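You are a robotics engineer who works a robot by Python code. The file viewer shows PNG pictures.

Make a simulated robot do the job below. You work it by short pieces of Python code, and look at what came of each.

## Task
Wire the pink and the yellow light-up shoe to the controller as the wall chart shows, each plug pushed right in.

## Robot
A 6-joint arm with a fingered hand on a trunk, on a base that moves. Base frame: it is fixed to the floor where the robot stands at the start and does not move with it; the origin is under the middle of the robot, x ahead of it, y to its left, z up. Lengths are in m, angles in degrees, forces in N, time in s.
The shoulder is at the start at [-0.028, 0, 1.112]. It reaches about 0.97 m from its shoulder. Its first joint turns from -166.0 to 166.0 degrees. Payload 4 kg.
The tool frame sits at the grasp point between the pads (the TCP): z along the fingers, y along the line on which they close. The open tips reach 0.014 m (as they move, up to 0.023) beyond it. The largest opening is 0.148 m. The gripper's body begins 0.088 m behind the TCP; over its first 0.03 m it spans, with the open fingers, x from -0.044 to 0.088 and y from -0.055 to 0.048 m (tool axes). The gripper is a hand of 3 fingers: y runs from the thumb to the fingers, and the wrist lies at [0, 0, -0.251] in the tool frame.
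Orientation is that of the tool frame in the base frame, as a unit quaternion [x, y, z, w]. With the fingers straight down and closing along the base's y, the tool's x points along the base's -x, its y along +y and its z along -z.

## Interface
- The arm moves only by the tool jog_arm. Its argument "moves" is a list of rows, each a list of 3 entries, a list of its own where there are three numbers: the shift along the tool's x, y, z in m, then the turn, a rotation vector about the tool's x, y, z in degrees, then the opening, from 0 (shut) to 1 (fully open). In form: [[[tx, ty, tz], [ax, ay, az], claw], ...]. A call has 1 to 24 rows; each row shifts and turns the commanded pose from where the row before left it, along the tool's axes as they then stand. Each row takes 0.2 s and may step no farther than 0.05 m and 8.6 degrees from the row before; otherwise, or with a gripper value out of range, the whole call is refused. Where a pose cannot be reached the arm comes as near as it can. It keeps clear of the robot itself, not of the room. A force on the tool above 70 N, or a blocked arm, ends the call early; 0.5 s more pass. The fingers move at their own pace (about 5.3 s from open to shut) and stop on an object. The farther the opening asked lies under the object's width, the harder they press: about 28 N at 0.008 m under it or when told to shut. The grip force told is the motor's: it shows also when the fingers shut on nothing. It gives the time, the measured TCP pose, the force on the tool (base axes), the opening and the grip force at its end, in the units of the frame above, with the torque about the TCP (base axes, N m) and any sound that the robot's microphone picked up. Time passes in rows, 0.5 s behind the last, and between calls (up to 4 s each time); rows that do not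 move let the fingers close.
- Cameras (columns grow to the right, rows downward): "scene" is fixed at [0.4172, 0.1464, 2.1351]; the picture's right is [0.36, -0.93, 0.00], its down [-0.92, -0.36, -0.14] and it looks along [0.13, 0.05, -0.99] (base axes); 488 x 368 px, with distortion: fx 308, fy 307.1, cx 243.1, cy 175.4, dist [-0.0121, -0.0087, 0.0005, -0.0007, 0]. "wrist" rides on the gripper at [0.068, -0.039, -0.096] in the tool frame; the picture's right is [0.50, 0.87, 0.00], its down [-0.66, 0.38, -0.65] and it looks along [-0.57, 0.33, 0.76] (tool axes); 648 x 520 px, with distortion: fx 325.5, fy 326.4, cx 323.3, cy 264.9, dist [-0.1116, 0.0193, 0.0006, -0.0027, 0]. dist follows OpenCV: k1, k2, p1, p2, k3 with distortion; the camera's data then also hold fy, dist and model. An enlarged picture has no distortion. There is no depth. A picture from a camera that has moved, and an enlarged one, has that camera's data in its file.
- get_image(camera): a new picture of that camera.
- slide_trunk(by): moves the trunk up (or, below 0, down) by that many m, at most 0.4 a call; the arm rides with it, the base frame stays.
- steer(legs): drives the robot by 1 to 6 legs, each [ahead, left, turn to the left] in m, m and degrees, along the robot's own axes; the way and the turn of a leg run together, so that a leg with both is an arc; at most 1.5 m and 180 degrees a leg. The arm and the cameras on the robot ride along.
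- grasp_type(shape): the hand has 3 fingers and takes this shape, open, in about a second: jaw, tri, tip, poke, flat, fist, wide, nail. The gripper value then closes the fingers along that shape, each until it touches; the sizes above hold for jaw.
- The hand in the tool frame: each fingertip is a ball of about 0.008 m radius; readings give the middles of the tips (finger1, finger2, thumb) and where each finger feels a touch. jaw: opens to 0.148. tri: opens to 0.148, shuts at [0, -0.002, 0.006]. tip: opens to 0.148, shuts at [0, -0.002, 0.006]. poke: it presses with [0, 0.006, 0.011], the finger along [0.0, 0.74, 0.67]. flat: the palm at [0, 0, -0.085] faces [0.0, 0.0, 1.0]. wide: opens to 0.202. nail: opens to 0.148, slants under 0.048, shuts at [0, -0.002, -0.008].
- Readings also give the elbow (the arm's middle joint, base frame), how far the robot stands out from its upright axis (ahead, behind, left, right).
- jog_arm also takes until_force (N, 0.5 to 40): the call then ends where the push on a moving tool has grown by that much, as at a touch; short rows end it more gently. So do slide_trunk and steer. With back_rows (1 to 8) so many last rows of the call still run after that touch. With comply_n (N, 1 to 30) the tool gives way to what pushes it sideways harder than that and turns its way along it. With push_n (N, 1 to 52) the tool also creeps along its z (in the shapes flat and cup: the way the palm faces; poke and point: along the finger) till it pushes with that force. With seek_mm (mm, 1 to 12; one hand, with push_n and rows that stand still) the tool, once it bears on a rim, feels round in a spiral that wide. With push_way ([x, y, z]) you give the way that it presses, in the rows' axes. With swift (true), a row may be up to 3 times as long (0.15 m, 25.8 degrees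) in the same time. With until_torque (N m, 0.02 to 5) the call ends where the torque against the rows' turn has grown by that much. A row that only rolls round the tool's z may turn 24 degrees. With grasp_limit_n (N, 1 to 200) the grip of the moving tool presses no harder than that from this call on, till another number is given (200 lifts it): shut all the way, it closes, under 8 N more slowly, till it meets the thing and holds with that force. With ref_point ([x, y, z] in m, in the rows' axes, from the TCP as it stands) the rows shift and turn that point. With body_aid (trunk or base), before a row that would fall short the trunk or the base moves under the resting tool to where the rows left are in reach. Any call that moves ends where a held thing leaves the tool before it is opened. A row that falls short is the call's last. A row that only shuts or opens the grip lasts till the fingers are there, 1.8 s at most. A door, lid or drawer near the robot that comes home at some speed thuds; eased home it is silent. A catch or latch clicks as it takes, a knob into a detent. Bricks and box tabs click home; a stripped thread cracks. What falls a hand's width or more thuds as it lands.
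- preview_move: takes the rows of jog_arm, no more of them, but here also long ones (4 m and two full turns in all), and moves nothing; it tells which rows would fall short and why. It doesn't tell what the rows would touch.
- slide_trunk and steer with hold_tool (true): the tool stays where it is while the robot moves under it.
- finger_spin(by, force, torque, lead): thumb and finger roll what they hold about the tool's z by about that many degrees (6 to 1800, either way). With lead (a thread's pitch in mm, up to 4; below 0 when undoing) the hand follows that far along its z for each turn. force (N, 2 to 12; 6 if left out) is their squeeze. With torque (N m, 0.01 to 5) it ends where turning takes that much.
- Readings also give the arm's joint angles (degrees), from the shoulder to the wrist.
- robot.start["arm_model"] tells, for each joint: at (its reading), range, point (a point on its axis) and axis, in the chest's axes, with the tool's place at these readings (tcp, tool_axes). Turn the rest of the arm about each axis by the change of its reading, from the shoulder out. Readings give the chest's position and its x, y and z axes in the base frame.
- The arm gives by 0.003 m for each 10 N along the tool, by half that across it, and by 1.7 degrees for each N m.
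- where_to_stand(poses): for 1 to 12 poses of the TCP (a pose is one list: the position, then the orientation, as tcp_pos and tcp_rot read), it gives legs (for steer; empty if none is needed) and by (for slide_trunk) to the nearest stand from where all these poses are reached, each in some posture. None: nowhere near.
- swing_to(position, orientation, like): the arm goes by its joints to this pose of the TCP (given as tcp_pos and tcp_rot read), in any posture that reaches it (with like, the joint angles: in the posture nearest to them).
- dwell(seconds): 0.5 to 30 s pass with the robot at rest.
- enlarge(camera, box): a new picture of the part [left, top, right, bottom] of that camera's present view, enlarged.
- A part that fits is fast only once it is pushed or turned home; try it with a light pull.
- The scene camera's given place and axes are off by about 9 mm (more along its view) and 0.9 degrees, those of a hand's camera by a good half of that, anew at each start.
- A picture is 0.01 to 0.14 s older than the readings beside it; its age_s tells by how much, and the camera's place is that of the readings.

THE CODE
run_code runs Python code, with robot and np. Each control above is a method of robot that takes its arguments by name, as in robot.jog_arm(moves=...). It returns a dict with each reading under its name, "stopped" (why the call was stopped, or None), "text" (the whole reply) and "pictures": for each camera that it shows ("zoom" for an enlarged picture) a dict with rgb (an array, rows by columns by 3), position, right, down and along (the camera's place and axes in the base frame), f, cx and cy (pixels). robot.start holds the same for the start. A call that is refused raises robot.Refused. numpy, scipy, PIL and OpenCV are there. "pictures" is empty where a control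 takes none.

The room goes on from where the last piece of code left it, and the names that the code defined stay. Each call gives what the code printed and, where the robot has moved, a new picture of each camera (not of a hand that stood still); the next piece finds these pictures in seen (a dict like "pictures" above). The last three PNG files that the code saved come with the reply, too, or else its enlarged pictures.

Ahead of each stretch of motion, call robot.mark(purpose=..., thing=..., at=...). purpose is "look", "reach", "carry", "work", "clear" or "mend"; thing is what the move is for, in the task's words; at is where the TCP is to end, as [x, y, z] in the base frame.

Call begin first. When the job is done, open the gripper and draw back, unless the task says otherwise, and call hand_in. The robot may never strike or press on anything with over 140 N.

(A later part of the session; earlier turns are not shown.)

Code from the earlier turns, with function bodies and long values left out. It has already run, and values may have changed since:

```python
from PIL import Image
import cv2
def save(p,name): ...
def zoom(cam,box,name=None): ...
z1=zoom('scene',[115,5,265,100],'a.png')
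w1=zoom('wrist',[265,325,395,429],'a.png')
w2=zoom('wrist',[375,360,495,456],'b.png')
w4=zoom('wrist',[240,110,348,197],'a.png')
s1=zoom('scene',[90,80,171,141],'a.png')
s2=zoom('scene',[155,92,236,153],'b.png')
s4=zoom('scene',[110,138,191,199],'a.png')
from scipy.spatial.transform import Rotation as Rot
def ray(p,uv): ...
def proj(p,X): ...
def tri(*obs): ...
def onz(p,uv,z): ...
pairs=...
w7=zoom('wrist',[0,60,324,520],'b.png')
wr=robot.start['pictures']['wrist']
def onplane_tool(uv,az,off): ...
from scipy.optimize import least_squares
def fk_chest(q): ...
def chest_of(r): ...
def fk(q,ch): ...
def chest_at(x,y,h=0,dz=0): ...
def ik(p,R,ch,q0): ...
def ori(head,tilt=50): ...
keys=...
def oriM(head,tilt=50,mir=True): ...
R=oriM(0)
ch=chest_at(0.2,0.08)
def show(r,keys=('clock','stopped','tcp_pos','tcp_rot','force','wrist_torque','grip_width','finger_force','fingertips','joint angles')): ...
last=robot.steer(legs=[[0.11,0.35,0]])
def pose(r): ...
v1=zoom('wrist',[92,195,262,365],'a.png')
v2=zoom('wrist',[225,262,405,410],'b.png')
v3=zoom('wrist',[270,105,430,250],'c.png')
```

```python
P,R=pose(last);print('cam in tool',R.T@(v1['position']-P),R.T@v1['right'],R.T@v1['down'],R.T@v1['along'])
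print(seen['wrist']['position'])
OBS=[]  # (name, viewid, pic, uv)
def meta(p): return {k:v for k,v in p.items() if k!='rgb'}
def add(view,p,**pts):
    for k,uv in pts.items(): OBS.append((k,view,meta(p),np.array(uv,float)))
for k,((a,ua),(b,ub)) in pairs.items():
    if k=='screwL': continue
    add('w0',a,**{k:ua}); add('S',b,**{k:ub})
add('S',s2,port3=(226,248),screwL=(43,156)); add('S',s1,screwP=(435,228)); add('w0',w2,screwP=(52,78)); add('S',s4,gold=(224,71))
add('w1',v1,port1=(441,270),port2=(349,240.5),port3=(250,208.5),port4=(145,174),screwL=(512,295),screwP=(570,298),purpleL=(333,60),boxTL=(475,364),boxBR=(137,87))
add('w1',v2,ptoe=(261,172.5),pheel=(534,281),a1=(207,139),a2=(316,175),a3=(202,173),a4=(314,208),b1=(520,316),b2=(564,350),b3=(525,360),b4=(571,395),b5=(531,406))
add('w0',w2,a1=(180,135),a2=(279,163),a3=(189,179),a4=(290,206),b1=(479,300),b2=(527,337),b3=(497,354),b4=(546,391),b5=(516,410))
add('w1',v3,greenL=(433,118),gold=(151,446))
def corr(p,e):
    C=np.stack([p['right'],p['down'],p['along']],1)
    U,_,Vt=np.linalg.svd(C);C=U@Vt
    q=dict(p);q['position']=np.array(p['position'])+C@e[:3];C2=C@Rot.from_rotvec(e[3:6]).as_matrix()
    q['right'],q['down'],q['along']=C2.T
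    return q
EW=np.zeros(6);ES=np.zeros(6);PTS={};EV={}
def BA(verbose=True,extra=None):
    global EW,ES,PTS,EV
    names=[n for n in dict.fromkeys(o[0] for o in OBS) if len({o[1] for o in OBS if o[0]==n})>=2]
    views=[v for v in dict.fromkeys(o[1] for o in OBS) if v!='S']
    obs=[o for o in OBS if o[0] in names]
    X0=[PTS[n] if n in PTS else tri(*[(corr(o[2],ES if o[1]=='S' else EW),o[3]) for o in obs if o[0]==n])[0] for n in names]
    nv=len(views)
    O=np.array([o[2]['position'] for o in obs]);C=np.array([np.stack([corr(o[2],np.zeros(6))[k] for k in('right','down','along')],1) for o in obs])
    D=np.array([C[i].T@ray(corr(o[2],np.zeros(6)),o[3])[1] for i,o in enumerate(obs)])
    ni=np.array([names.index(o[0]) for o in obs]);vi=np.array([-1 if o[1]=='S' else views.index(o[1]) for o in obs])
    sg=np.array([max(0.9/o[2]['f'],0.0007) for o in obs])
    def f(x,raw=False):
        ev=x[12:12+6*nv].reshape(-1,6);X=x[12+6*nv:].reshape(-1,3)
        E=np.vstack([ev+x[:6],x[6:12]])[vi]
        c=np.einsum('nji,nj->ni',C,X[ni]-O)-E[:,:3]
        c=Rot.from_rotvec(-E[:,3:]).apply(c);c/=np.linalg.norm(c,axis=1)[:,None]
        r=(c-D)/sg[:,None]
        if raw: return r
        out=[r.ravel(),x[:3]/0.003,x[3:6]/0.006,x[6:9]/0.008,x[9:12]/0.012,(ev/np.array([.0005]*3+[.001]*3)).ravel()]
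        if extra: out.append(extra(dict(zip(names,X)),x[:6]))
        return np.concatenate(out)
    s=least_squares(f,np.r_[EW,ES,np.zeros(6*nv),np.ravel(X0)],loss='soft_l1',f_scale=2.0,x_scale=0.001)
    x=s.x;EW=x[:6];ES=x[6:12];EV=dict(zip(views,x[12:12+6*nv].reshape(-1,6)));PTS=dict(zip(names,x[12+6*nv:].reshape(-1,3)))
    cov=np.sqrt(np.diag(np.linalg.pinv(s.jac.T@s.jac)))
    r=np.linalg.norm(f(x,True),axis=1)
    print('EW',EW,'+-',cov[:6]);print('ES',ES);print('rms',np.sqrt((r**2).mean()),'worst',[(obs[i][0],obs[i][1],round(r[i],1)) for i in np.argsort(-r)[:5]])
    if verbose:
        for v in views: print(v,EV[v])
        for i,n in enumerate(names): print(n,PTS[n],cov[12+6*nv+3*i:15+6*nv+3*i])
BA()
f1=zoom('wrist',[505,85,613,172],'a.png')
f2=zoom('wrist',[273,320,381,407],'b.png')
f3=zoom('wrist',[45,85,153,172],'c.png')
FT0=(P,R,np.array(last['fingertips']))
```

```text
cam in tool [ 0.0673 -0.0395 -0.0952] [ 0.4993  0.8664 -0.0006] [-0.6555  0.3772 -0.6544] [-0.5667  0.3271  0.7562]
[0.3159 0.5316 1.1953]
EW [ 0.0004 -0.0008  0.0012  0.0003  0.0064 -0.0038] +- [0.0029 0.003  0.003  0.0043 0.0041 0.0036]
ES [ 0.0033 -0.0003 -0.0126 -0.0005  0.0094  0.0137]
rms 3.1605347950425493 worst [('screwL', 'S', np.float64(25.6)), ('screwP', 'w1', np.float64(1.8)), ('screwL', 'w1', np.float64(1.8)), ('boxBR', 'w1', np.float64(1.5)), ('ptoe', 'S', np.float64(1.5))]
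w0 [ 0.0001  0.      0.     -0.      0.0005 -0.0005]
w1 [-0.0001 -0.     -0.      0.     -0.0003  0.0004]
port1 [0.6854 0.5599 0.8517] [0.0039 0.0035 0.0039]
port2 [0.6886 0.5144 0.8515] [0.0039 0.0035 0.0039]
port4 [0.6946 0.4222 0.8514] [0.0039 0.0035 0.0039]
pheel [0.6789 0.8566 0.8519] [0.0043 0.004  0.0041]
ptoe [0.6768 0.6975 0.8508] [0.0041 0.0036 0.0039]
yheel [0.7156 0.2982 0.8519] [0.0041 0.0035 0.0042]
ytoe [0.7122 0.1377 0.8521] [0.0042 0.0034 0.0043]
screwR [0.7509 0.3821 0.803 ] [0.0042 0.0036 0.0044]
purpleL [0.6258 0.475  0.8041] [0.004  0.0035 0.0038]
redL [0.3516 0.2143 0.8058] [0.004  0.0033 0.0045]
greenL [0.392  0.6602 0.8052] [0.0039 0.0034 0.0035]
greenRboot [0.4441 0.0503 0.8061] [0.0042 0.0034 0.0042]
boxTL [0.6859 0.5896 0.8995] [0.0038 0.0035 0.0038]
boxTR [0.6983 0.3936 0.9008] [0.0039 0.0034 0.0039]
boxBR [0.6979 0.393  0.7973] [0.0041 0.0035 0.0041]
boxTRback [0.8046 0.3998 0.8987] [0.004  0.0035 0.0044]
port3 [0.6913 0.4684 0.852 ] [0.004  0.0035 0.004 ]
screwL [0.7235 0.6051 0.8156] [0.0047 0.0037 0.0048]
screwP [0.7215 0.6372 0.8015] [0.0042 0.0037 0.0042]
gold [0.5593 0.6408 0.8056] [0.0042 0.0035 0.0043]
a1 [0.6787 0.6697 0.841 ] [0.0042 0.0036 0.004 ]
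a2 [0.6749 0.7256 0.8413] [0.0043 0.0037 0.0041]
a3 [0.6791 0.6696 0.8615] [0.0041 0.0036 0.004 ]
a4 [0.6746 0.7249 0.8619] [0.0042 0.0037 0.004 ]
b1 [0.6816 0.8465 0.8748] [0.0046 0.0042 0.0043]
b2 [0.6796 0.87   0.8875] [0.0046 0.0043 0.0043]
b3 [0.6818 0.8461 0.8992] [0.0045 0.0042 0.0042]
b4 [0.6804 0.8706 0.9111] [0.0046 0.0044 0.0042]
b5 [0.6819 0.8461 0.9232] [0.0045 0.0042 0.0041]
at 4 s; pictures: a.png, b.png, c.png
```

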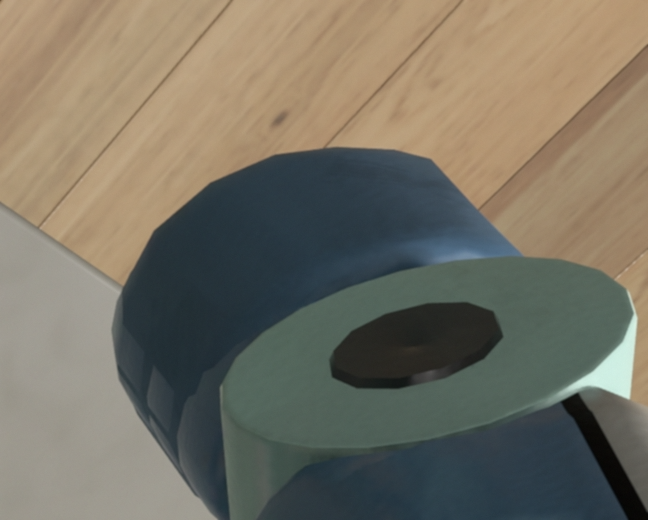

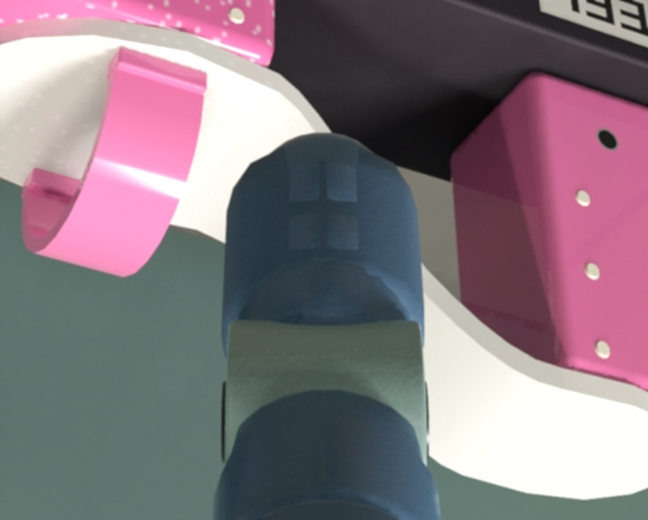

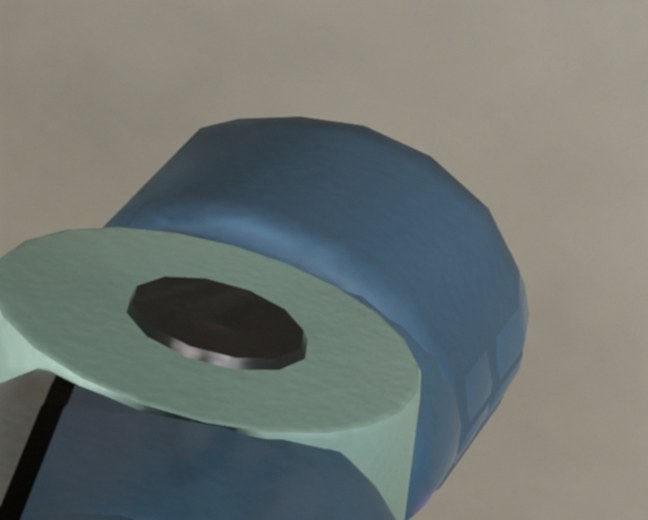

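```python
OBS=[o for o in OBS if not(o[0]=='screwL' and o[1]=='S')]
BA(False)
def W(p): return corr(meta(p),EW)
def S(p): return corr(meta(p),ES)
ZP=0.8048
def plugline(p,uvs,z=None):
    X=np.array([onz(p,uv,z or ZP) for uv in uvs]);d=X[-1]-X[0]
    print(X,np.linalg.norm(np.diff(X,axis=0),axis=1),'heading',np.degrees(np.arctan2(d[1],d[0])));return X
plugline(W(v1),[(283,40),(305,50),(361,69),(381,76)])
plugline(W(v3),[(373,86),(400,101),(465,134),(487,146)])
plugline(W(w4),[(213,180),(259,200),(373,254),(413,273)])
plugline(W(w4),[(330,201),(305,254)])
plugline(S(s2),[(226,352),(213,348),(180,339),(167,335)])
CH=chest_of(last)
pre=np.array([0.60,0.42,0.90]);Rpre=oriM(95)
q1,e=ik(pre,Rpre,CH,[7,54,0,84,-122,-64,96]);print(q1,e)
q0=np.array(last['joint angles'])
for s in np.linspace(0,1,11):
    p,R,pts=fk(q0+(q1-q0)*s,CH);print(round(s,1),p,R[:,2],[ (p+R@np.array(t)).round(3) for t in last['fingertips']])
```

```text
EW [ 0.0005 -0.0004  0.0014  0.0012  0.0068 -0.0035] +- [0.0029 0.0029 0.003  0.0044 0.0041 0.0036]
ES [ 0.0043  0.0022 -0.0125  0.0014  0.0085  0.0134]
rms 0.5250927370020487 worst [('screwP', 'w1', np.float64(1.6)), ('boxBR', 'w1', np.float64(1.5)), ('boxBR', 'w0', np.float64(1.5)), ('screwP', 'w0', np.float64(1.3)), ('ptoe', 'S', np.float64(1.2))]
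[[0.6262 0.4525 0.8048]
 [0.6264 0.4627 0.8048]
 [0.6234 0.4884 0.8048]
 [0.6225 0.4978 0.8048]] [0.0102 0.0259 0.0095] heading 94.6648831304554
[[0.3938 0.637  0.8048]
 [0.3931 0.6476 0.8048]
 [0.3906 0.6735 0.8048]
 [0.3899 0.6826 0.8048]] [0.0107 0.026  0.0092] heading 94.8310984968399
[[0.3539 0.1913 0.8048]
 [0.3529 0.2013 0.8048]
 [0.351  0.2273 0.8048]
 [0.3503 0.2367 0.8048]] [0.0101 0.026  0.0094] heading 94.55353059931119
[[0.3456 0.2143 0.8048]
 [0.3583 0.2148 0.8048]] [0.0127] heading 2.199043226675412
[[0.6276 0.4513 0.8048]
 [0.627  0.4614 0.8048]
 [0.6248 0.4868 0.8048]
 [0.6243 0.497  0.8048]] [0.0101 0.0255 0.0102] heading 94.1709389119884
[  13.9275   42.8491    0.       92.934  -126.7901  -69.2034   96.1011] 9.69689701539503e-11
0.0 [0.3837 0.5708 1.0992] [ 0.0005  0.0001 -0.9999] [array([0.312, 0.611, 1.093]), array([0.454, 0.612, 1.093]), array([0.384, 0.488, 1.093])]
0.1 [0.4841 0.5557 1.0861] [ 0.2479 -0.0209 -0.9685] [array([0.426, 0.61 , 1.064]), array([0.561, 0.581, 1.099]), array([0.469, 0.475, 1.078])]
0.2 [0.5736 0.541  1.0823] [ 0.4548 -0.0156 -0.8904] [array([0.53 , 0.604, 1.053]), array([0.648, 0.554, 1.113]), array([0.55 , 0.464, 1.065])]
0.3 [0.6476 0.5304 1.0811] [ 0.6075  0.0311 -0.7937] [array([0.615, 0.6  , 1.052]), array([0.716, 0.533, 1.126]), array([0.622, 0.458, 1.051])]
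0.4 [0.7032 0.5247 1.0758] [ 0.6978  0.1216 -0.7059] [array([0.676, 0.598, 1.053]), array([0.766, 0.519, 1.128]), array([0.68 , 0.458, 1.033])]
0.5 [0.7382 0.5219 1.0614] [ 0.7215  0.2464 -0.647 ] [array([0.71 , 0.598, 1.049]), array([0.799, 0.509, 1.115]), array([0.719, 0.462, 1.007])]
0.6 [0.7514 0.5182 1.0364] [ 0.6773  0.388  -0.625 ] [array([0.719, 0.594, 1.038]), array([0.815, 0.5  , 1.084]), array([0.732, 0.468, 0.974])]
0.7 [0.7424 0.5091 1.0023] [ 0.5668  0.5256 -0.6343] [array([0.707, 0.581, 1.021]), array([0.813, 0.488, 1.038]), array([0.717, 0.468, 0.935])]
0.8 [0.7122 0.4908 0.9639] [ 0.3965  0.6411 -0.657 ] [array([0.679, 0.557, 0.999]), array([0.79 , 0.47 , 0.981]), array([0.675, 0.457, 0.899])]
0.9 [0.6632 0.4612 0.9276] [ 0.1788  0.7219 -0.6684] [array([0.64 , 0.522, 0.978]), array([0.743, 0.443, 0.92 ]), array([0.609, 0.432, 0.872])]
1.0 [0.6  0.42 0.9 ] [-0.0668  0.7631 -0.6427] [array([0.595, 0.477, 0.959]), array([0.672, 0.405, 0.865]), array([0.531, 0.392, 0.864])]
at 4 s; pictures: none, as the robot has not moved
```

```python
TILT=55
pre=np.array([0.60,0.44,0.99]);Rpre=oriM(94.5,TILT)
q1,e=ik(pre,Rpre,CH,[7,54,0,84,-122,-64,96]);print(q1,e)
zmin=9
for s in np.linspace(0,1,21):
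    p,R,pts=fk(q0+(q1-q0)*s,CH);zmin=min(zmin,min((p+R@np.array(t))[2] for t in last['fingertips']))
print(zmin)
assert zmin>0.94
robot.mark(purpose='reach',thing='purple lead, left plug',at=[0.626,0.469,0.816])
last=robot.swing_to(position=pre.tolist(),orientation=Rot.from_matrix(Rpre).as_quat().tolist(),like=q1.tolist())
show(last)
```

```text
[  13.5326   34.8121    0.       93.89   -124.7305  -76.7588  101.5429] 3.203321640614713e-11
0.9506545512955433
clock: 8.0
tcp_pos: [0.598, 0.4406, 0.9901]
tcp_rot: [0.414, 0.784, 0.391, -0.245]
force: [-0.2, -0.2, -0.6]
wrist_torque: [0.01, 0.0, -0.02]
grip_width: 0.1477
finger_force: 0.0
shape: jaw
fingertips: [[0.0711, 0.0405, 0.0059], [-0.0709, 0.0406, 0.0062], [-0.0001, -0.0825, 0.0062]]
joint angles: [13.5, 34.9, 0.0, 94.0, -124.4, -76.5, 101.4]
elbow: [0.3598, 0.3018, 1.3624]
trunk travel left (down, up): [-0.263, 0.054]
robot x, y, heading: [0.1088, 0.3587, 0.3]
stands out: [0.574, 0.286, 0.343, 0.26]
chest position: [0.0535, 0.3577, 1.1155]
chest axes: [[0.9895, 0.0059, -0.1442], [-0.006, 1.0, 0.0001], [0.1442, 0.0008, 0.9895]]
at 8 s; pictures: scene, wrist
```

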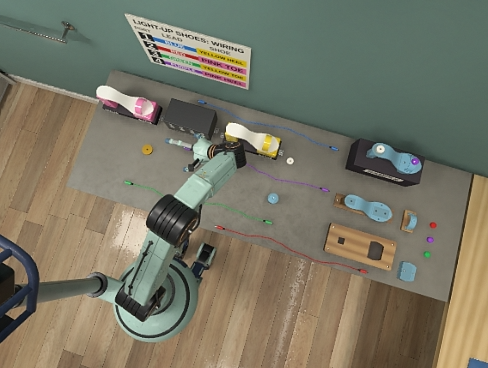

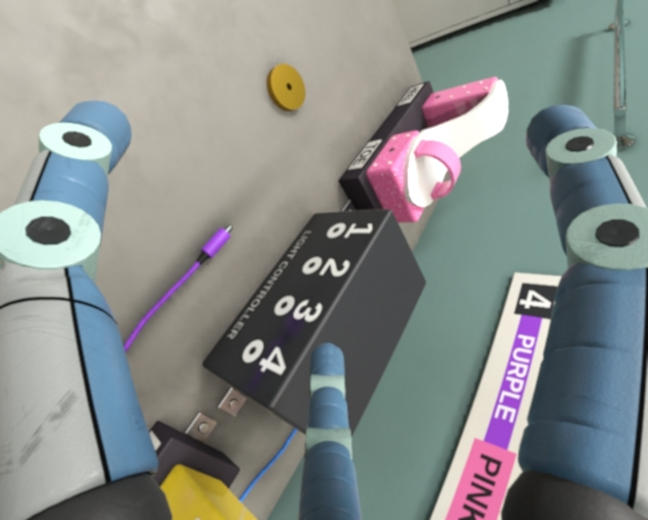

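```python
u1=zoom('wrist',[170,200,420,450],'a.png')
u2=zoom('wrist',[255,40,515,230],'b.png')
u3=zoom('scene',[155,110,275,200],'c.png')
P,R=pose(last);print('cam in tool',R.T@(u1['position']-P),R.T@u1['right'],R.T@u1['down'],R.T@u1['along'])
for n in ['port1','port2','port3','port4','screwR','purpleL','boxBR','boxTL']: print(n,proj(W(u1),PTS[n]))
print('gold',proj(W(u2),PTS['gold']))
```

```text
cam in tool [ 0.0652 -0.038  -0.0968] [ 0.4993  0.8664 -0.0022] [-0.657   0.377  -0.6528] [-0.5648  0.3274  0.7575]
port1 [388.8276  59.4823]
port2 [340.425  127.6135]
port3 [284.8636 205.8516]
port4 [219.3767 297.1635]
screwR [179.8323 409.7391]
purpleL [146.8987  81.0375]
boxBR [115.2737 325.7049]
boxTL [495.9197  18.4318]
gold [ 61.5708 160.7252]
at 8 s; pictures: a.png, b.png, c.png
```

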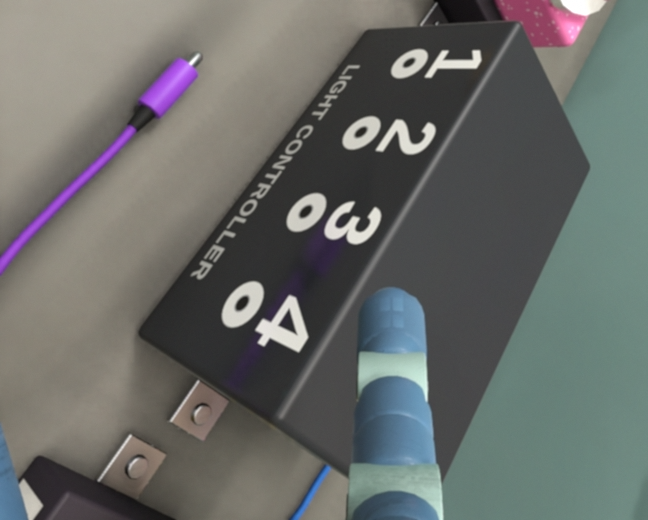

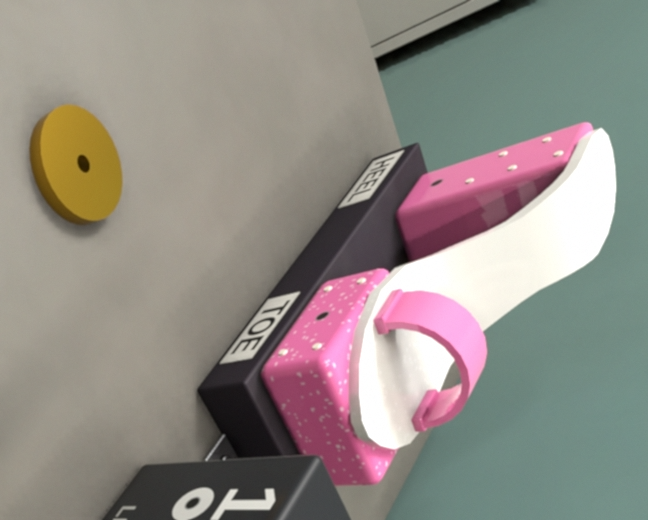

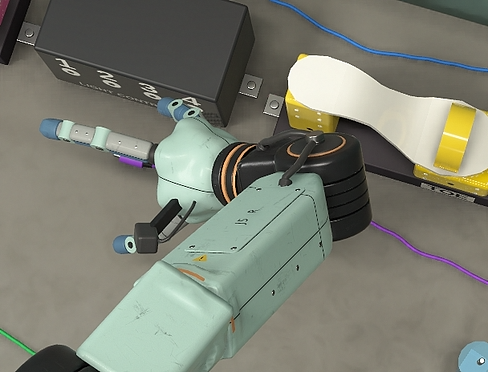

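```python
add('w2',u1,port1=(408.5,64),port2=(361.5,133),port3=(306.5,212.5),port4=(242.5,305),screwR=(202,414),purpleL=(168,87),boxBR=(139,333),boxTL=(517,22),boxTR=(277,418),screwY=(137,467))
add('S',s2,screwY=(406,262));add('w0',w1,screwY=(20,91))
add('w2',u2,gold=(83.5,163),ptoe=(322,316),pheel=(436,183),a1=(284,352),a2=(328,288),a3=(319,346),a4=(361,281),b1=(470,181),b2=(504,154),b3=(513,168),b4=(547,141),b5=(560,154))
OBS=[o for o in OBS if not o[0].startswith('box')]
BA()
print(fk(np.array(last['joint angles']),chest_of(last))[0])
```

```text
EW [-0.0025  0.0006  0.0016 -0.0082  0.0014 -0.0081] +- [0.0013 0.0011 0.003  0.002  0.0024 0.0032]
ES [ 0.0068  0.0036 -0.0146  0.0068  0.0101  0.0121]
rms 0.5105556472903462 worst [('screwP', 'w1', np.float64(1.6)), ('ptoe', 'S', np.float64(1.5)), ('screwR', 'w0', np.float64(1.3)), ('screwP', 'w0', np.float64(1.1)), ('screwY', 'w0', np.float64(1.0))]
w0 [ 0.0002  0.      0.0001 -0.      0.0006 -0.001 ]
w1 [-0.0002 -0.     -0.0002  0.     -0.0004  0.0006]
w2 [-0.0001 -0.      0.0001 -0.0002 -0.0001  0.0001]
port1 [0.6911 0.5574 0.8567] [0.0023 0.0017 0.0023]
port2 [0.6943 0.512  0.8567] [0.0023 0.0017 0.0023]
port4 [0.7005 0.4198 0.8568] [0.0023 0.0016 0.0024]
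pheel [0.6849 0.8541 0.8562] [0.0026 0.0025 0.0025]
ptoe [0.6821 0.6946 0.856 ] [0.0024 0.0019 0.0023]
yheel [0.7214 0.2959 0.858 ] [0.0025 0.0015 0.0026]
ytoe [0.7182 0.1356 0.8583] [0.0027 0.0015 0.0028]
screwR [0.7576 0.3804 0.8087] [0.0024 0.0015 0.0026]
purpleL [0.6321 0.4725 0.8088] [0.0022 0.0016 0.0024]
redL [0.3584 0.2119 0.8075] [0.0024 0.0015 0.0038]
greenL [0.3985 0.6576 0.8071] [0.0021 0.0018 0.0026]
greenRboot [0.4511 0.0478 0.8091] [0.0026 0.0016 0.0033]
port3 [0.6973 0.466  0.857 ] [0.0023 0.0016 0.0024]
screwP [0.7276 0.6345 0.8072] [0.0025 0.0019 0.0025]
gold [0.5656 0.6382 0.8095] [0.0022 0.0018 0.0024]
a1 [0.6839 0.6668 0.8466] [0.0024 0.0019 0.0023]
a2 [0.6799 0.7225 0.8466] [0.0024 0.002  0.0024]
a3 [0.6839 0.6666 0.8672] [0.0024 0.0019 0.0023]
a4 [0.68   0.7222 0.8667] [0.0024 0.002  0.0023]
b1 [0.6863 0.843  0.8801] [0.0026 0.0025 0.0025]
b2 [0.6846 0.8668 0.8924] [0.0027 0.0027 0.0025]
b3 [0.6862 0.8426 0.9045] [0.0026 0.0025 0.0024]
b4 [0.6852 0.8675 0.9159] [0.0027 0.0027 0.0024]
b5 [0.6861 0.8426 0.9285] [0.0026 0.0025 0.0024]
screwY [0.745  0.3491 0.8087] [0.0024 0.0015 0.0026]
[0.601  0.4405 0.989 ]
at 8 s; pictures: none, as the robot has not moved
```

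```python
from scipy.spatial.transform import Slerp
from scipy.interpolate import PchipInterpolator, CubicSpline
def camR(p):
    C=np.stack([p['right'],p['down'],p['along']],1);U,_,Vt=np.linalg.svd(C);return U@Vt
SAMP=[]
def addsamp(r,p):
    P,R=pose(r);SAMP.append((R.T@(np.array(p['position'])-P),R.T@camR(p)))
addsamp(robot.start,wr);SAMP.append((FT0[1].T@(v1['position']-FT0[0]),FT0[1].T@camR(v1)));addsamp(last,u1)
def camtool(): return np.mean([s[0] for s in SAMP]+[np.array([0.068,-0.039,-0.096])],0),Rot.from_matrix([s[1] for s in SAMP]).mean().as_matrix()
def toolpose(p):
    t,C=camtool();R=camR(p)@C.T;return np.array(p['position'])-R@t,R
CLAW=1.0
def upd(r,quiet=False):
    global last,PC,RC,WP
    last=r
    WP=r['pictures'].get('wrist') or robot.get_image(camera='wrist')['pictures']['wrist']
    addsamp(r,WP);PC,RC=toolpose(WP)
    if not quiet:
        skip=('elbow','trunk','robot x','stands','chest','shape','tcp_rot')
        print('\n'.join(l for l in r['text'].split('\n') if not l.startswith(skip)));print('PC',PC)
    return r
PC,RC=toolpose(u1)
def rows_from(poses,claws,P=None,R=None):
    P=PC if P is None else P;R=RC if R is None else R;rows=[]
    for (p,Rn),c in zip(poses,claws):
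        rows.append([(R.T@(p-P)).tolist(),np.degrees(Rot.from_matrix(R.T@Rn).as_rotvec()).tolist(),float(c)]);P,R=p,Rn
    return rows
def path(wps,n=None,vmax=0.04,wmax=7.0,P=None,R=None):
    P=PC if P is None else P;R=RC if R is None else R
    ps=np.array([P]+[np.array(w[0],float) for w in wps]);Rs=Rot.from_matrix([R]+[w[1] for w in wps])
    d=np.maximum(np.linalg.norm(np.diff(ps,axis=0),axis=1)/vmax,np.degrees((Rs[:-1].inv()*Rs[1:]).magnitude())/wmax)+1e-6
    s=np.r_[0,np.cumsum(d)];f=PchipInterpolator(s,ps);sl=Slerp(s,Rs)
    n=max(n or 0,int(np.ceil(s[-1]))+2)
    while True:
        k=np.arange(n)+0.5;v=np.minimum(1,np.minimum(k,n-k)/2.5);u=np.minimum(np.cumsum(v)/v.sum()*s[-1],s[-1])
        pp=f(u);RR=sl(u).as_matrix()
        if np.linalg.norm(np.diff(np.vstack([P,pp]),axis=0),axis=1).max()<0.049 and np.diff(np.r_[0,u]).max()*wmax<8.4: break
        n+=1
    return list(zip(pp,RR))
def check(poses,verbose=False):
    q=np.array(last['joint angles']);ch=chest_of(last);Q=[];E=[]
    for p,R in poses:
        q,e=ik(p,R,ch,q);Q.append(q);E.append(e)
    Q=np.array(Q);dq=np.abs(np.diff(np.vstack([last['joint angles'],Q]),axis=0)).max()
    print('rows',len(Q),'ik err',round(max(E),4),'max dq',round(dq,1),'min',Q.min(0).round(),'max',Q.max(0).round())
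    if verbose: print(Q.round())
    return max(E)<0.003 and dq<25
def go(wps,claw=None,n=None,vmax=0.04,wmax=7.0,**kw):
    global CLAW
    if claw is not None: CLAW=claw
    poses=path(wps,n,vmax,wmax);assert check(poses)
    rows=rows_from(poses,[CLAW]*len(poses))
    for i in range(0,len(rows),24):
        r=robot.jog_arm(moves=rows[i:i+24],**kw)
        if r['stopped']: break
    upd(r);print('err',PC-poses[-1][0],np.degrees(Rot.from_matrix(RC@poses[-1][1].T).as_rotvec()))
    return r
def pinch_pt(r,mir=True): # middle between the two pinching tips, tool frame
    return np.array([-0.866*0.5*r,-0.5*0.5*r,0.006]) if mir else np.array([0,0.5*r,0.006])
def hv(h): return np.array([np.cos(np.radians(h)),np.sin(np.radians(h)),0])
Rg=oriM(94.5,TILT)
G=PTS['purpleL']-0.006*hv(94.5)+[0,0,0.002]
Pg=G-Rg@pinch_pt(0.0167);print(Pg)
robot.mark(purpose='reach',thing='purple lead, left plug',at=Pg.tolist())
go([(Pg+[-0.02,-0.012,0.10],Rg),(Pg+[-0.003,-0.002,0.03],Rg)],claw=0.22,n=18)
```

```text
[0.6325 0.4664 0.8211]
rows 18 ik err 0.0 max dq 1.3 min [  10.   35.    0.   85. -124.  -76.   95.] max [  14.   53.    0.   94. -120.  -70.  101.]
clock: 11.9
tcp_pos: [0.63, 0.4646, 0.8522]
force: [0.6, 0.1, 0.2]
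wrist_torque: [0.04, 0.03, 0.0]
grip_width: 0.0336
finger_force: 0.0
fingertips: [[0.0212, 0.0118, 0.006], [-0.0215, 0.0126, 0.0059], [-0.0003, -0.0232, 0.0053]]
joint angles: [9.9, 52.9, 0.0, 84.5, -120.6, -69.9, 95.7]
joints allow a turn about the tool's z of: [70.0, -260.0]
PC [0.6302 0.4653 0.8522]
err [0.0007 0.0009 0.0011] [ 0.0013  0.3324 -0.0673]
at 12 s; pictures: scene, wrist
```

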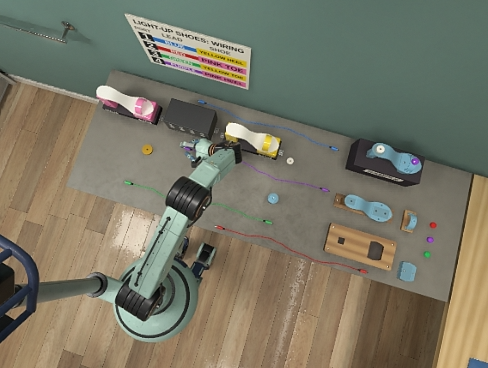

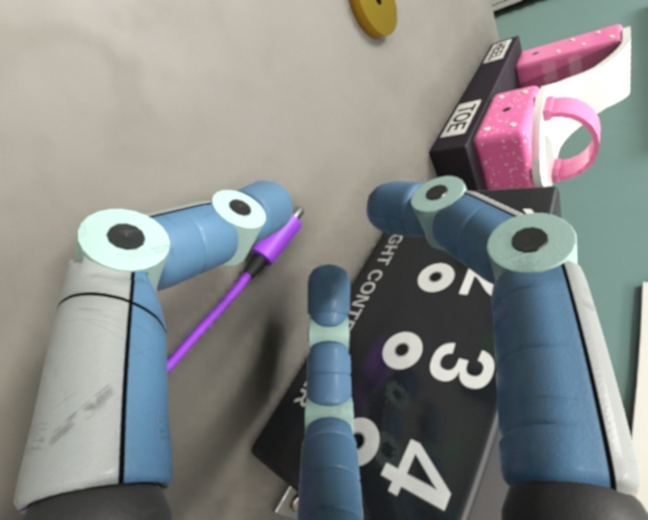

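```python
x1=zoom('wrist',[200,150,470,366],'a.png')
x2=zoom('wrist',[340,0,640,240],'b.png')
x3=zoom('scene',[168,118,249,179],'c.png')
x0=WP
def toolray(p,uv):
    P,R=toolpose(p);o,d=ray(W(p),uv);return R.T@(o-P),R.T@d
def onfing(p,uv,az,off):
    o,d=toolray(p,uv)
    e=np.array([np.cos(np.radians(az)),np.sin(np.radians(az)),0]); n=np.array([-e[1],e[0],0])
    s=np.sign(o@n); t=(s*off-o@n)/(d@n); X=o+t*d
    return np.array([X@e,X[2],t])
for off in (0.008,0.009,0.010):
    print(off,[onfing(x0,uv,30,off) for uv in [(436,192),(529,239),(577,243)]],[onfing(x0,uv,-90,off) for uv in [(239,207),(126,236),(78,232)]])
    print('  open',[onfing(wr,uv,30,off) for uv in [(579,144),(617,232)]],[onfing(wr,uv,-90,off) for uv in [(77,139),(48,230)]])
for t in last['fingertips']: print(proj(W(x1),PC+RC@np.array(t)))
print(proj(W(x1),PTS['purpleL']),proj(W(x1),PTS['port3']),proj(W(x1),PTS['port2']))
```

```text
0.008 [array([ 0.0419, -0.006 ,  0.107 ]), array([ 0.0552, -0.0388,  0.0838]), array([ 0.0626, -0.0449,  0.082 ])] [array([ 0.0366, -0.0117,  0.1007]), array([ 0.057 , -0.04  ,  0.0805]), array([ 0.0651, -0.0441,  0.08  ])]
  open [array([ 0.0818, -0.0129,  0.1112]), array([ 0.0703, -0.046 ,  0.0842])] [array([ 0.0824, -0.0141,  0.1073]), array([ 0.0697, -0.0465,  0.08  ])]
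0.009 [array([ 0.0418, -0.0075,  0.1052]), array([ 0.0548, -0.0397,  0.0824]), array([ 0.0622, -0.0457,  0.0806])] [array([ 0.0367, -0.0132,  0.0989]), array([ 0.0567, -0.041 ,  0.0791]), array([ 0.0647, -0.045 ,  0.0785])]
  open [array([ 0.0811, -0.0143,  0.1093]), array([ 0.0697, -0.0468,  0.0827])] [array([ 0.0816, -0.0156,  0.1054]), array([ 0.0692, -0.0474,  0.0786])]
0.01 [array([ 0.0417, -0.009 ,  0.1034]), array([ 0.0545, -0.0407,  0.081 ]), array([ 0.0617, -0.0466,  0.0792])] [array([ 0.0368, -0.0147,  0.0971]), array([ 0.0564, -0.042 ,  0.0777]), array([ 0.0642, -0.0459,  0.0771])]
  open [array([ 0.0803, -0.0157,  0.1074]), array([ 0.0691, -0.0477,  0.0813])] [array([ 0.0809, -0.017 ,  0.1035]), array([ 0.0686, -0.0482,  0.0772])]
[443.296  155.8498]
[306.8618 325.1832]
[180.602  162.5853]
[180.3681 216.4732] [474.466  481.6332] [553.8472 309.5133]
at 12 s; pictures: a.png, b.png, c.png
```

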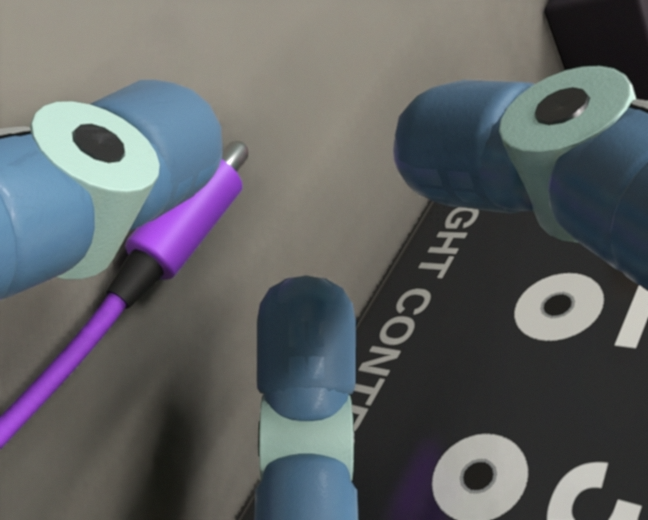

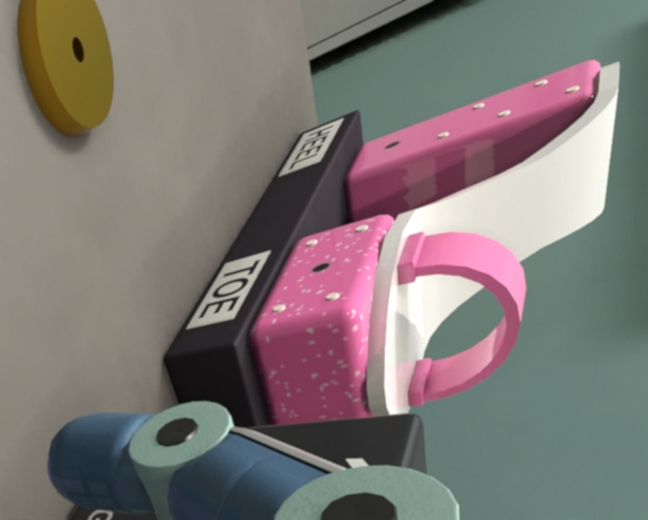

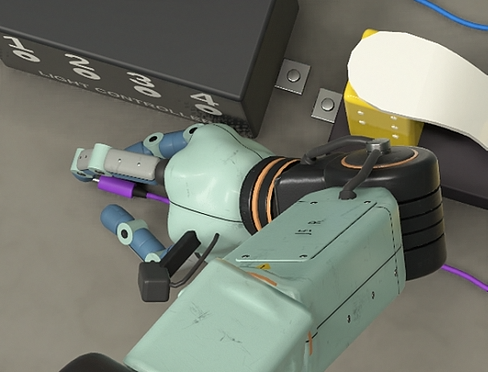

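```python
add('w3',x1,port3=(480,476),port2=(558,305.5))
add('w3',x2,gold=(78,49),ptoe=(321.5,267),pheel=(392.5,144.5),a1=(279,308),a2=(312,243),a3=(333,297),a4=(362,228),b1=(443,134),b2=(478,105),b3=(504,113),b4=(541,83),b5=(572,89))
BA()
for z in (0.807,0.809,0.811):
    print(z)
    plugline(W(x1),[(118,298),(152,258),(226,177),(241,149)],z)
    plugline(W(u1),[(134,128),(151,108),(186,67),(198,55)],z)
```

```text
EW [-0.0031  0.0013  0.0016 -0.0075  0.0027 -0.0068] +- [0.0012 0.001  0.003  0.0018 0.0022 0.003 ]
ES [ 0.0074  0.0038 -0.0147  0.007   0.0096  0.0128]
rms 0.5156091557362206 worst [('screwP', 'w1', np.float64(1.6)), ('ptoe', 'S', np.float64(1.6)), ('screwR', 'w0', np.float64(1.3)), ('screwP', 'w0', np.float64(1.1)), ('b5', 'w2', np.float64(1.0))]
w0 [ 0.0002 -0.      0.0001  0.      0.0006 -0.0008]
w1 [-0.0002  0.0001 -0.0002 -0.0002 -0.0004  0.0007]
w2 [ 0.0003 -0.0003  0.0004 -0.      0.0001  0.0001]
w3 [-0.0004  0.0003 -0.0002 -0.     -0.0003 -0.0002]
port1 [0.6914 0.5574 0.8569] [0.0022 0.0016 0.0022]
port2 [0.6946 0.5121 0.8568] [0.0022 0.0016 0.0022]
port4 [0.7007 0.4198 0.8568] [0.0022 0.0015 0.0023]
pheel [0.6853 0.8542 0.8568] [0.0025 0.0022 0.0023]
ptoe [0.6822 0.6944 0.8567] [0.0023 0.0018 0.0022]
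yheel [0.7216 0.296  0.8578] [0.0025 0.0015 0.0025]
ytoe [0.7183 0.1356 0.858 ] [0.0026 0.0015 0.0027]
screwR [0.7579 0.3805 0.8085] [0.0024 0.0015 0.0025]
purpleL [0.6323 0.4727 0.8089] [0.0021 0.0015 0.0023]
redL [0.3585 0.212  0.808 ] [0.0023 0.0015 0.0038]
greenL [0.3988 0.6578 0.8079] [0.0021 0.0017 0.0025]
greenRboot [0.4511 0.0481 0.8093] [0.0025 0.0016 0.0032]
port3 [0.6973 0.4661 0.8571] [0.0022 0.0015 0.0023]
screwP [0.7279 0.6347 0.8073] [0.0025 0.0018 0.0024]
gold [0.566  0.6384 0.8098] [0.0021 0.0016 0.0022]
a1 [0.6843 0.6669 0.8469] [0.0023 0.0018 0.0022]
a2 [0.6806 0.7227 0.8469] [0.0023 0.0019 0.0022]
a3 [0.6845 0.6669 0.8672] [0.0023 0.0018 0.0022]
a4 [0.6804 0.7222 0.8671] [0.0023 0.0019 0.0022]
b1 [0.6865 0.8428 0.8809] [0.0025 0.0023 0.0023]
b2 [0.685  0.8668 0.893 ] [0.0025 0.0024 0.0023]
b3 [0.6866 0.8425 0.9051] [0.0025 0.0023 0.0023]
b4 [0.6854 0.8671 0.9168] [0.0025 0.0024 0.0023]
b5 [0.6866 0.8425 0.929 ] [0.0025 0.0023 0.0022]
screwY [0.7452 0.3493 0.8085] [0.0023 0.0015 0.0025]
0.807
[[0.635  0.4506 0.807 ]
 [0.6346 0.4617 0.807 ]
 [0.6347 0.4878 0.807 ]
 [0.6328 0.4952 0.807 ]] [0.0111 0.026  0.0077] heading 92.84145025512336
[[0.6354 0.4495 0.807 ]
 [0.6343 0.4608 0.807 ]
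 [0.632  0.4851 0.807 ]
 [0.6319 0.4932 0.807 ]] [0.0113 0.0244 0.0081] heading 94.60073785432212
0.809
[[0.634  0.4499 0.809 ]
 [0.6336 0.4608 0.809 ]
 [0.6337 0.4864 0.809 ]
 [0.6318 0.4938 0.809 ]] [0.0109 0.0256 0.0076] heading 92.84145025512338
[[0.6346 0.449  0.809 ]
 [0.6336 0.4601 0.809 ]
 [0.6313 0.4843 0.809 ]
 [0.6311 0.4923 0.809 ]] [0.0112 0.0242 0.0081] heading 94.60073785432208
0.811
[[0.633  0.4491 0.811 ]
 [0.6326 0.4599 0.811 ]
 [0.6327 0.4851 0.811 ]
 [0.6308 0.4924 0.811 ]] [0.0107 0.0252 0.0075] heading 92.8414502551234
[[0.6339 0.4484 0.811 ]
 [0.6328 0.4595 0.811 ]
 [0.6306 0.4834 0.811 ]
 [0.6304 0.4914 0.811 ]] [0.0111 0.024  0.008 ] heading 94.60073785432219
at 12 s; pictures: none, as the robot has not moved
```

```python
def raydist(p,uv,X):
    o,d=toolray(p,uv);return round(float(np.linalg.norm(np.cross(np.array(X)-o,d)))*1000,2)
ft=FT0[2];fc=last['fingertips']
print('f1 open',[raydist(f1,uv,ft[0]) for uv in [(112,335),(122,287),(152,230),(120,378)]])
print('th open',[raydist(f3,uv,ft[2]) for uv in [(528,315),(522,272),(488,207),(522,355)]])
print('f2 open',[raydist(f2,uv,ft[1]) for uv in [(226,230),(420,230),(325,132),(255,162),(392,162)]])
print('f1 cl',[raydist(x1,uv,fc[0]) for uv in [(394,152),(402,177),(420,194),(445,203),(400,118)]])
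print('th cl',[raydist(x1,uv,fc[2]) for uv in [(223,140),(220,165),(207,186),(185,203)]])
print('f2 cl',[raydist(x1,uv,fc[1]) for uv in [(258,322),(355,322),(306,276),(272,288),(341,288)]])
print([s[0] for s in SAMP])
```

```text
f1 open [7.11, 7.81, 9.02, 6.63]
th open [6.11, 6.75, 8.06, 5.84]
f2 open [9.57, 9.25, 7.59, 8.23, 8.08]
f1 cl [8.12, 7.87, 7.71, 8.03, 8.94]
th cl [6.78, 5.71, 5.56, 6.94]
f2 cl [9.72, 8.56, 8.65, 9.52, 8.7]
[array([ 0.0666, -0.0391, -0.0963]), array([ 0.0673, -0.0395, -0.0952]), array([ 0.0652, -0.038 , -0.0968]), array([ 0.067 , -0.0382, -0.0954])]
at 12 s; pictures: none, as the robot has not moved
```

```python
def ex(X,e): return np.array([(e[2]-0.0035)/0.001])
BA(False,ex);print(PTS['purpleL'],PTS['port4'])
C=PTS['purpleL']+[0.0004,0.0005,0]
Rg=oriM(94,TILT)
G=C-0.0075*hv(94)+[0,0,0.002]
Pg=G-Rg@pinch_pt(0.0167);print(Pg)
go([(Pg+[0,0,0.014],Rg),(Pg+[0,0,-0.004],Rg)],claw=0.16,vmax=0.004,until_force=3)
```

```text
EW [-0.0031  0.0015  0.0033 -0.0075  0.0027 -0.0068] +- [0.0012 0.0009 0.001  0.0018 0.0022 0.003 ]
ES [ 0.0071  0.0033 -0.0133  0.0074  0.0096  0.0128]
rms 0.5141609000577598 worst [('screwP', 'w1', np.float64(1.6)), ('ptoe', 'S', np.float64(1.6)), ('screwR', 'w0', np.float64(1.3)), ('screwP', 'w0', np.float64(1.1)), ('b5', 'w2', np.float64(1.0))]
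[0.6334 0.4734 0.8077] [0.7018 0.4206 0.8556]
[0.6344 0.4663 0.82  ]
rows 12 ik err 0.0 max dq 0.5 min [  10.   53.    0.   82. -121.  -70.   94.] max [  10.   57.    0.   85. -119.  -68.   96.]
clock: 15.1
tcp_pos: [0.6342, 0.4647, 0.82]
force: [-0.4, 0.2, 1.0]
wrist_torque: [-0.02, 0.03, -0.02]
grip_width: 0.0235
finger_force: 0.1
fingertips: [[0.0167, 0.0094, 0.0069], [-0.0165, 0.0096, 0.0064], [-0.0004, -0.0183, 0.0068]]
touch: [-, -, [-0.0054, -0.0209, 0.0151]]
joint angles: [9.7, 56.8, 0.0, 82.3, -119.8, -68.5, 93.7]
joints allow a turn about the tool's z of: [70.0, -260.0]
stopped in row 11: the force on the tool changed by as much as was asked; the commanded pose now lies on the row's line, as far along as the tool got
PC [0.6332 0.4657 0.8203]
err [-0.0012 -0.0006  0.0043] [-0.2977 -0.3944  0.464 ]
at 15 s; pictures: scene, wrist
```

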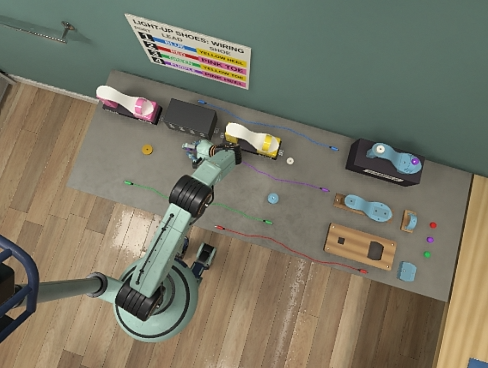

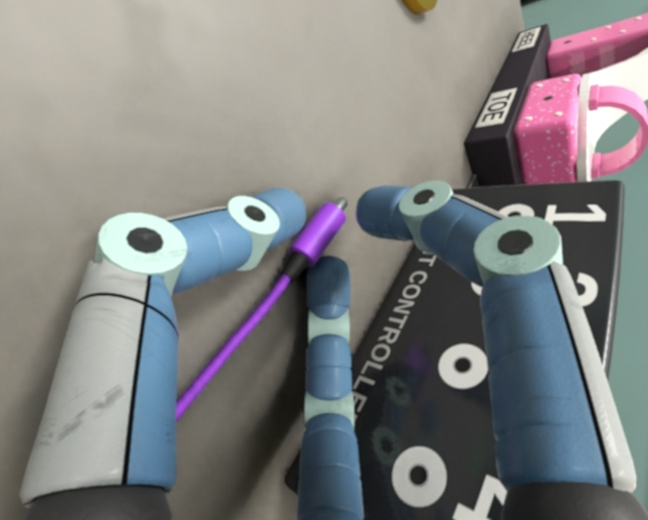

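```python
y1=zoom('wrist',[255,165,395,305],'a.png')
y2=zoom('scene',[158,118,239,179],'b.png')
def tipsw(): return np.array([PC+RC@np.array(t) for t in last['fingertips']])
print(tipsw(), PC+RC@np.array([-0.0054, -0.0209, 0.0151]))
print(proj(W(y1),tipsw()))
```

```text
[[0.6316 0.4824 0.832 ]
 [0.6498 0.4668 0.809 ]
 [0.6177 0.4646 0.8085]] [0.6177 0.4681 0.7992]
[[512.8692 189.6509]
 [341.7459 405.159 ]
 [185.8549 196.2469]]
at 15 s; pictures: a.png, b.png
```

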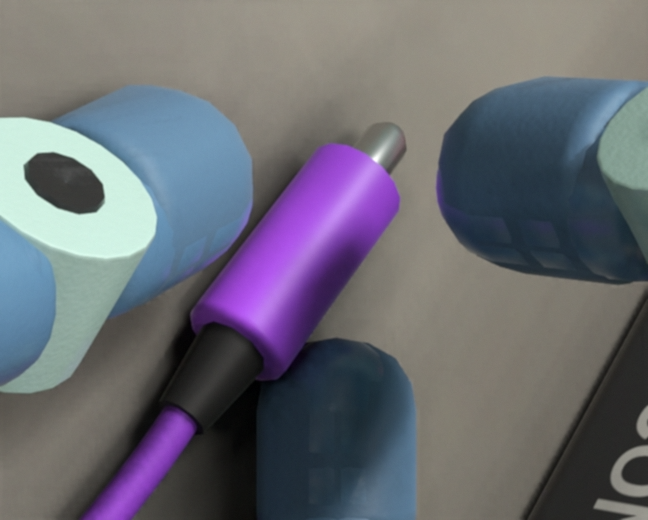

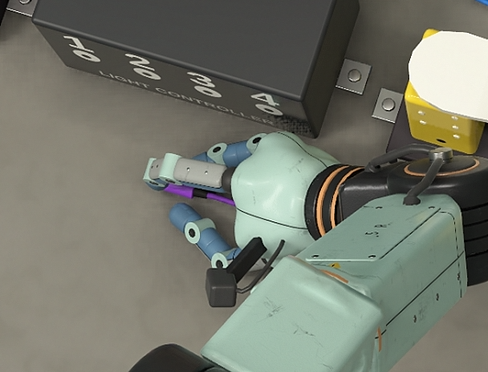

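```python
HUE=dict(purple=(128,152),green=(52,82),red=(172,8),blue=(100,114))
def cmask(p,col,smin=None):
    h=cv2.cvtColor(np.ascontiguousarray(p['rgb']),cv2.COLOR_RGB2HSV);a,b=HUE[col]
    hm=((h[...,0]>=a)&(h[...,0]<=b)) if a<b else ((h[...,0]>=a)|(h[...,0]<=b))
    return (hm&(h[...,1]>(smin or (150 if col=='blue' else 75)))&(h[...,2]>55)).astype(np.uint8)
RB,LB=0.0065,0.026
def circ(c,a,r,n=48):
    e1=np.cross(a,[0.1,0.2,1]);e1/=np.linalg.norm(e1);e2=np.cross(a,e1);t=np.linspace(0,2*np.pi,n,endpoint=False)
    return c+r*(np.outer(np.cos(t),e1)+np.outer(np.sin(t),e2))
def axis_of(h,pit): return np.array([np.cos(h)*np.cos(pit),np.sin(h)*np.cos(pit),np.sin(pit)])
def hull(cam,c,a,r=None,L=None):
    r=r or RB;L=L or LB
    return cv2.convexHull(proj(cam,np.vstack([circ(c-a*L/2,a,r),circ(c+a*L/2,a,r)])).astype(np.float32),returnPoints=True)[:,0].astype(float)
def sdist(cam,c,a,pts,r=None,L=None):
    r=r or RB;L=L or LB
    U=proj(cam,np.vstack([circ(c-a*L/2,a,r),circ(c+a*L/2,a,r)]));H=U[cv2.convexHull(U.astype(np.float32),returnPoints=False)[:,0]]
    E=np.roll(H,-1,0)-H;N=np.stack([E[:,1],-E[:,0]],1);N/=np.linalg.norm(N,axis=1)[:,None]+1e-12
    if ((H.mean(0)-H)*N).sum(1).mean()>0:N=-N
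    return ((pts[:,None,:]-H[None])*N[None]).sum(2).max(1)
def drawplug(p,cam,c,a,name,pts=None,marks=()):
    im=np.ascontiguousarray(p['rgb']).copy()
    def poly(U,col): cv2.polylines(im,[np.round(cv2.convexHull(U.astype(np.float32))*16).astype(np.int32)],True,col,1,cv2.LINE_AA,4)
    poly(hull(cam,c,a),(255,255,0))
    poly(proj(cam,np.vstack([circ(c+a*(LB/2+s),a,r) for s,r in[(0,.00275),(.0068,.00275),(.0082,.0024),(.0092,.0014),(.0095,.0003)]])),(0,255,255))
    poly(proj(cam,np.vstack([circ(c-a*LB/2,a,.0042),circ(c-a*(LB/2+.01),a,.0028)])),(0,255,255))
    for m in marks: cv2.drawMarker(im,tuple(int(round(v)) for v in proj(cam,m)),(255,0,0),cv2.MARKER_CROSS,12,1)
    Image.fromarray(im).save(name)
def fitplug(p,col,c0,h0,pit0=0,prior=None,name='fit.png',free=False,cam=None,smin=None,marks=()):
    cam=cam or W(p);m=cmask(p,col,smin);uv=proj(cam,c0);px=p['f']/np.linalg.norm(c0-cam['position'])
    m=cv2.morphologyEx(m,cv2.MORPH_CLOSE,np.ones((3,3),np.uint8))
    k=max(3,int(px*0.0012)|1);m=cv2.morphologyEx(m,cv2.MORPH_OPEN,cv2.getStructuringElement(cv2.MORPH_ELLIPSE,(k,k)))
    cs=[c for c in cv2.findContours(m,cv2.RETR_EXTERNAL,cv2.CHAIN_APPROX_NONE)[0] if cv2.contourArea(c)>(px*0.005)**2]
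    cn=max(cs,key=lambda c:cv2.pointPolygonTest(c,(float(uv[0]),float(uv[1])),True));hl=cv2.convexHull(cn)
    pts=np.array([q for q in cn[:,0] if cv2.pointPolygonTest(hl,(float(q[0]),float(q[1])),True)<1.5],float)
    w=np.sqrt(25/len(pts))
    def f(x,sc):
        c=x[:3];a=axis_of(x[3],x[4]);d=sdist(cam,c,a,pts,*(x[5:7] if free else (None,None)))+0.5
        d=np.sign(d)*sc*np.sqrt(np.log1p((d/sc)**2))
        return np.r_[d*w,prior(c,a) if prior else []]
    x=np.r_[c0,np.radians([h0,pit0]),[RB,LB] if free else []]
    for sc_ in (30,5,1.5): x=least_squares(f,x,args=(sc_,),x_scale=[.001]*3+[.05]*2+([.001]*2 if free else []),diff_step=None).x
    c=x[:3];a=axis_of(x[3],x[4]);d=sdist(cam,c,a,pts,*(x[5:7] if free else (None,None)))+0.5
    print('plug c',c,'head %.1f pitch %.1f'%tuple(np.degrees(x[3:5])),x[5:],'med|d| %.2f n %d'%(np.median(abs(d)),len(pts)))
    if name: drawplug(p,cam,c,a,name,marks=marks)
    return c,a
ZP=0.8068
ontab=lambda c,a:[(c[2]-ZP)/0.0005,a[2]/0.02]
c,a=fitplug(y1,'purple',C,94,prior=ontab,free=True)
c,a=fitplug(y1,'purple',C,94,prior=None)
c,a=fitplug(y1,'purple',C,94,prior=ontab)
T=tipsw();mid=(T[1]+T[2])/2;print('pinch rel plug: along',(mid-c)@a,'lat',(mid-c)@np.cross([0,0,1],a),'z',(mid-c)[2])
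```

```text
plug c [0.6338 0.4738 0.8068] head 93.3 pitch -0.3 [0.006  0.0252] med|d| 0.32 n 421
plug c [0.6384 0.4793 0.7996] head 95.3 pitch 2.4 [] med|d| 0.43 n 421
plug c [0.635  0.4744 0.8057] head 93.2 pitch -0.9 [] med|d| 1.25 n 421
pinch rel plug: along -0.008659609443563105 lat 0.0017216223363110004 z 0.003087157413352526
at 15 s; pictures: fit.png
```

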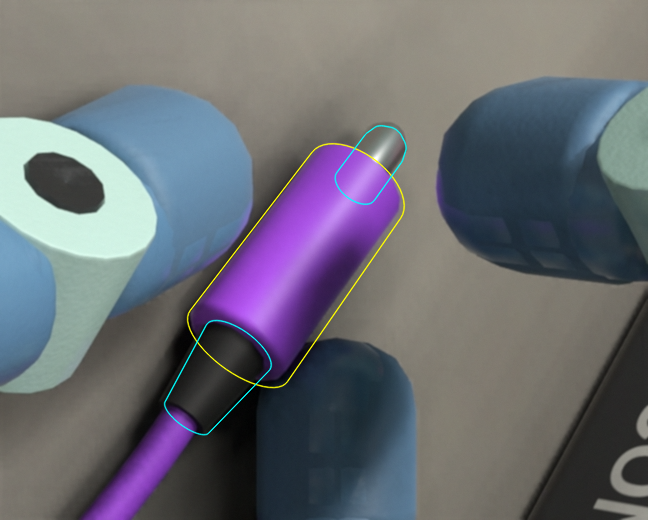

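```python
RB,LB=0.006,0.0252
Z3=[0,0,0]
CLAW=0.0
upd(robot.jog_arm(moves=[[Z3,Z3,0.0],[Z3,Z3,0.0]],grasp_limit_n=20))
y1=zoom('wrist',[255,165,395,305],'a.png')
print(tipsw())
```

```text
clock: 16.9
tcp_pos: [0.6342, 0.4647, 0.8201]
force: [-0.6, -0.5, 0.2]
mean force: [0.14, 0.02, 0.18]
wrist_torque: [-0.01, 0.02, 0.02]
grip_width: 0.0075
finger_force: 8.8
fingertips: [[0.0032, 0.0006, 0.0034], [-0.0077, 0.0056, 0.0052], [0.0, -0.0107, 0.0049]]
touch: [-, -, [-0.0014, -0.0062, 0.0056]]
joint angles: [9.7, 56.8, 0.0, 82.3, -119.8, -68.4, 93.7]
joints allow a turn about the tool's z of: [70.0, -260.0]
PC [0.6333 0.4656 0.8204]
[[0.6318 0.47   0.8209]
 [0.6418 0.4682 0.8143]
 [0.624  0.4658 0.8131]]
at 17 s; pictures: scene, wrist, a.png
```

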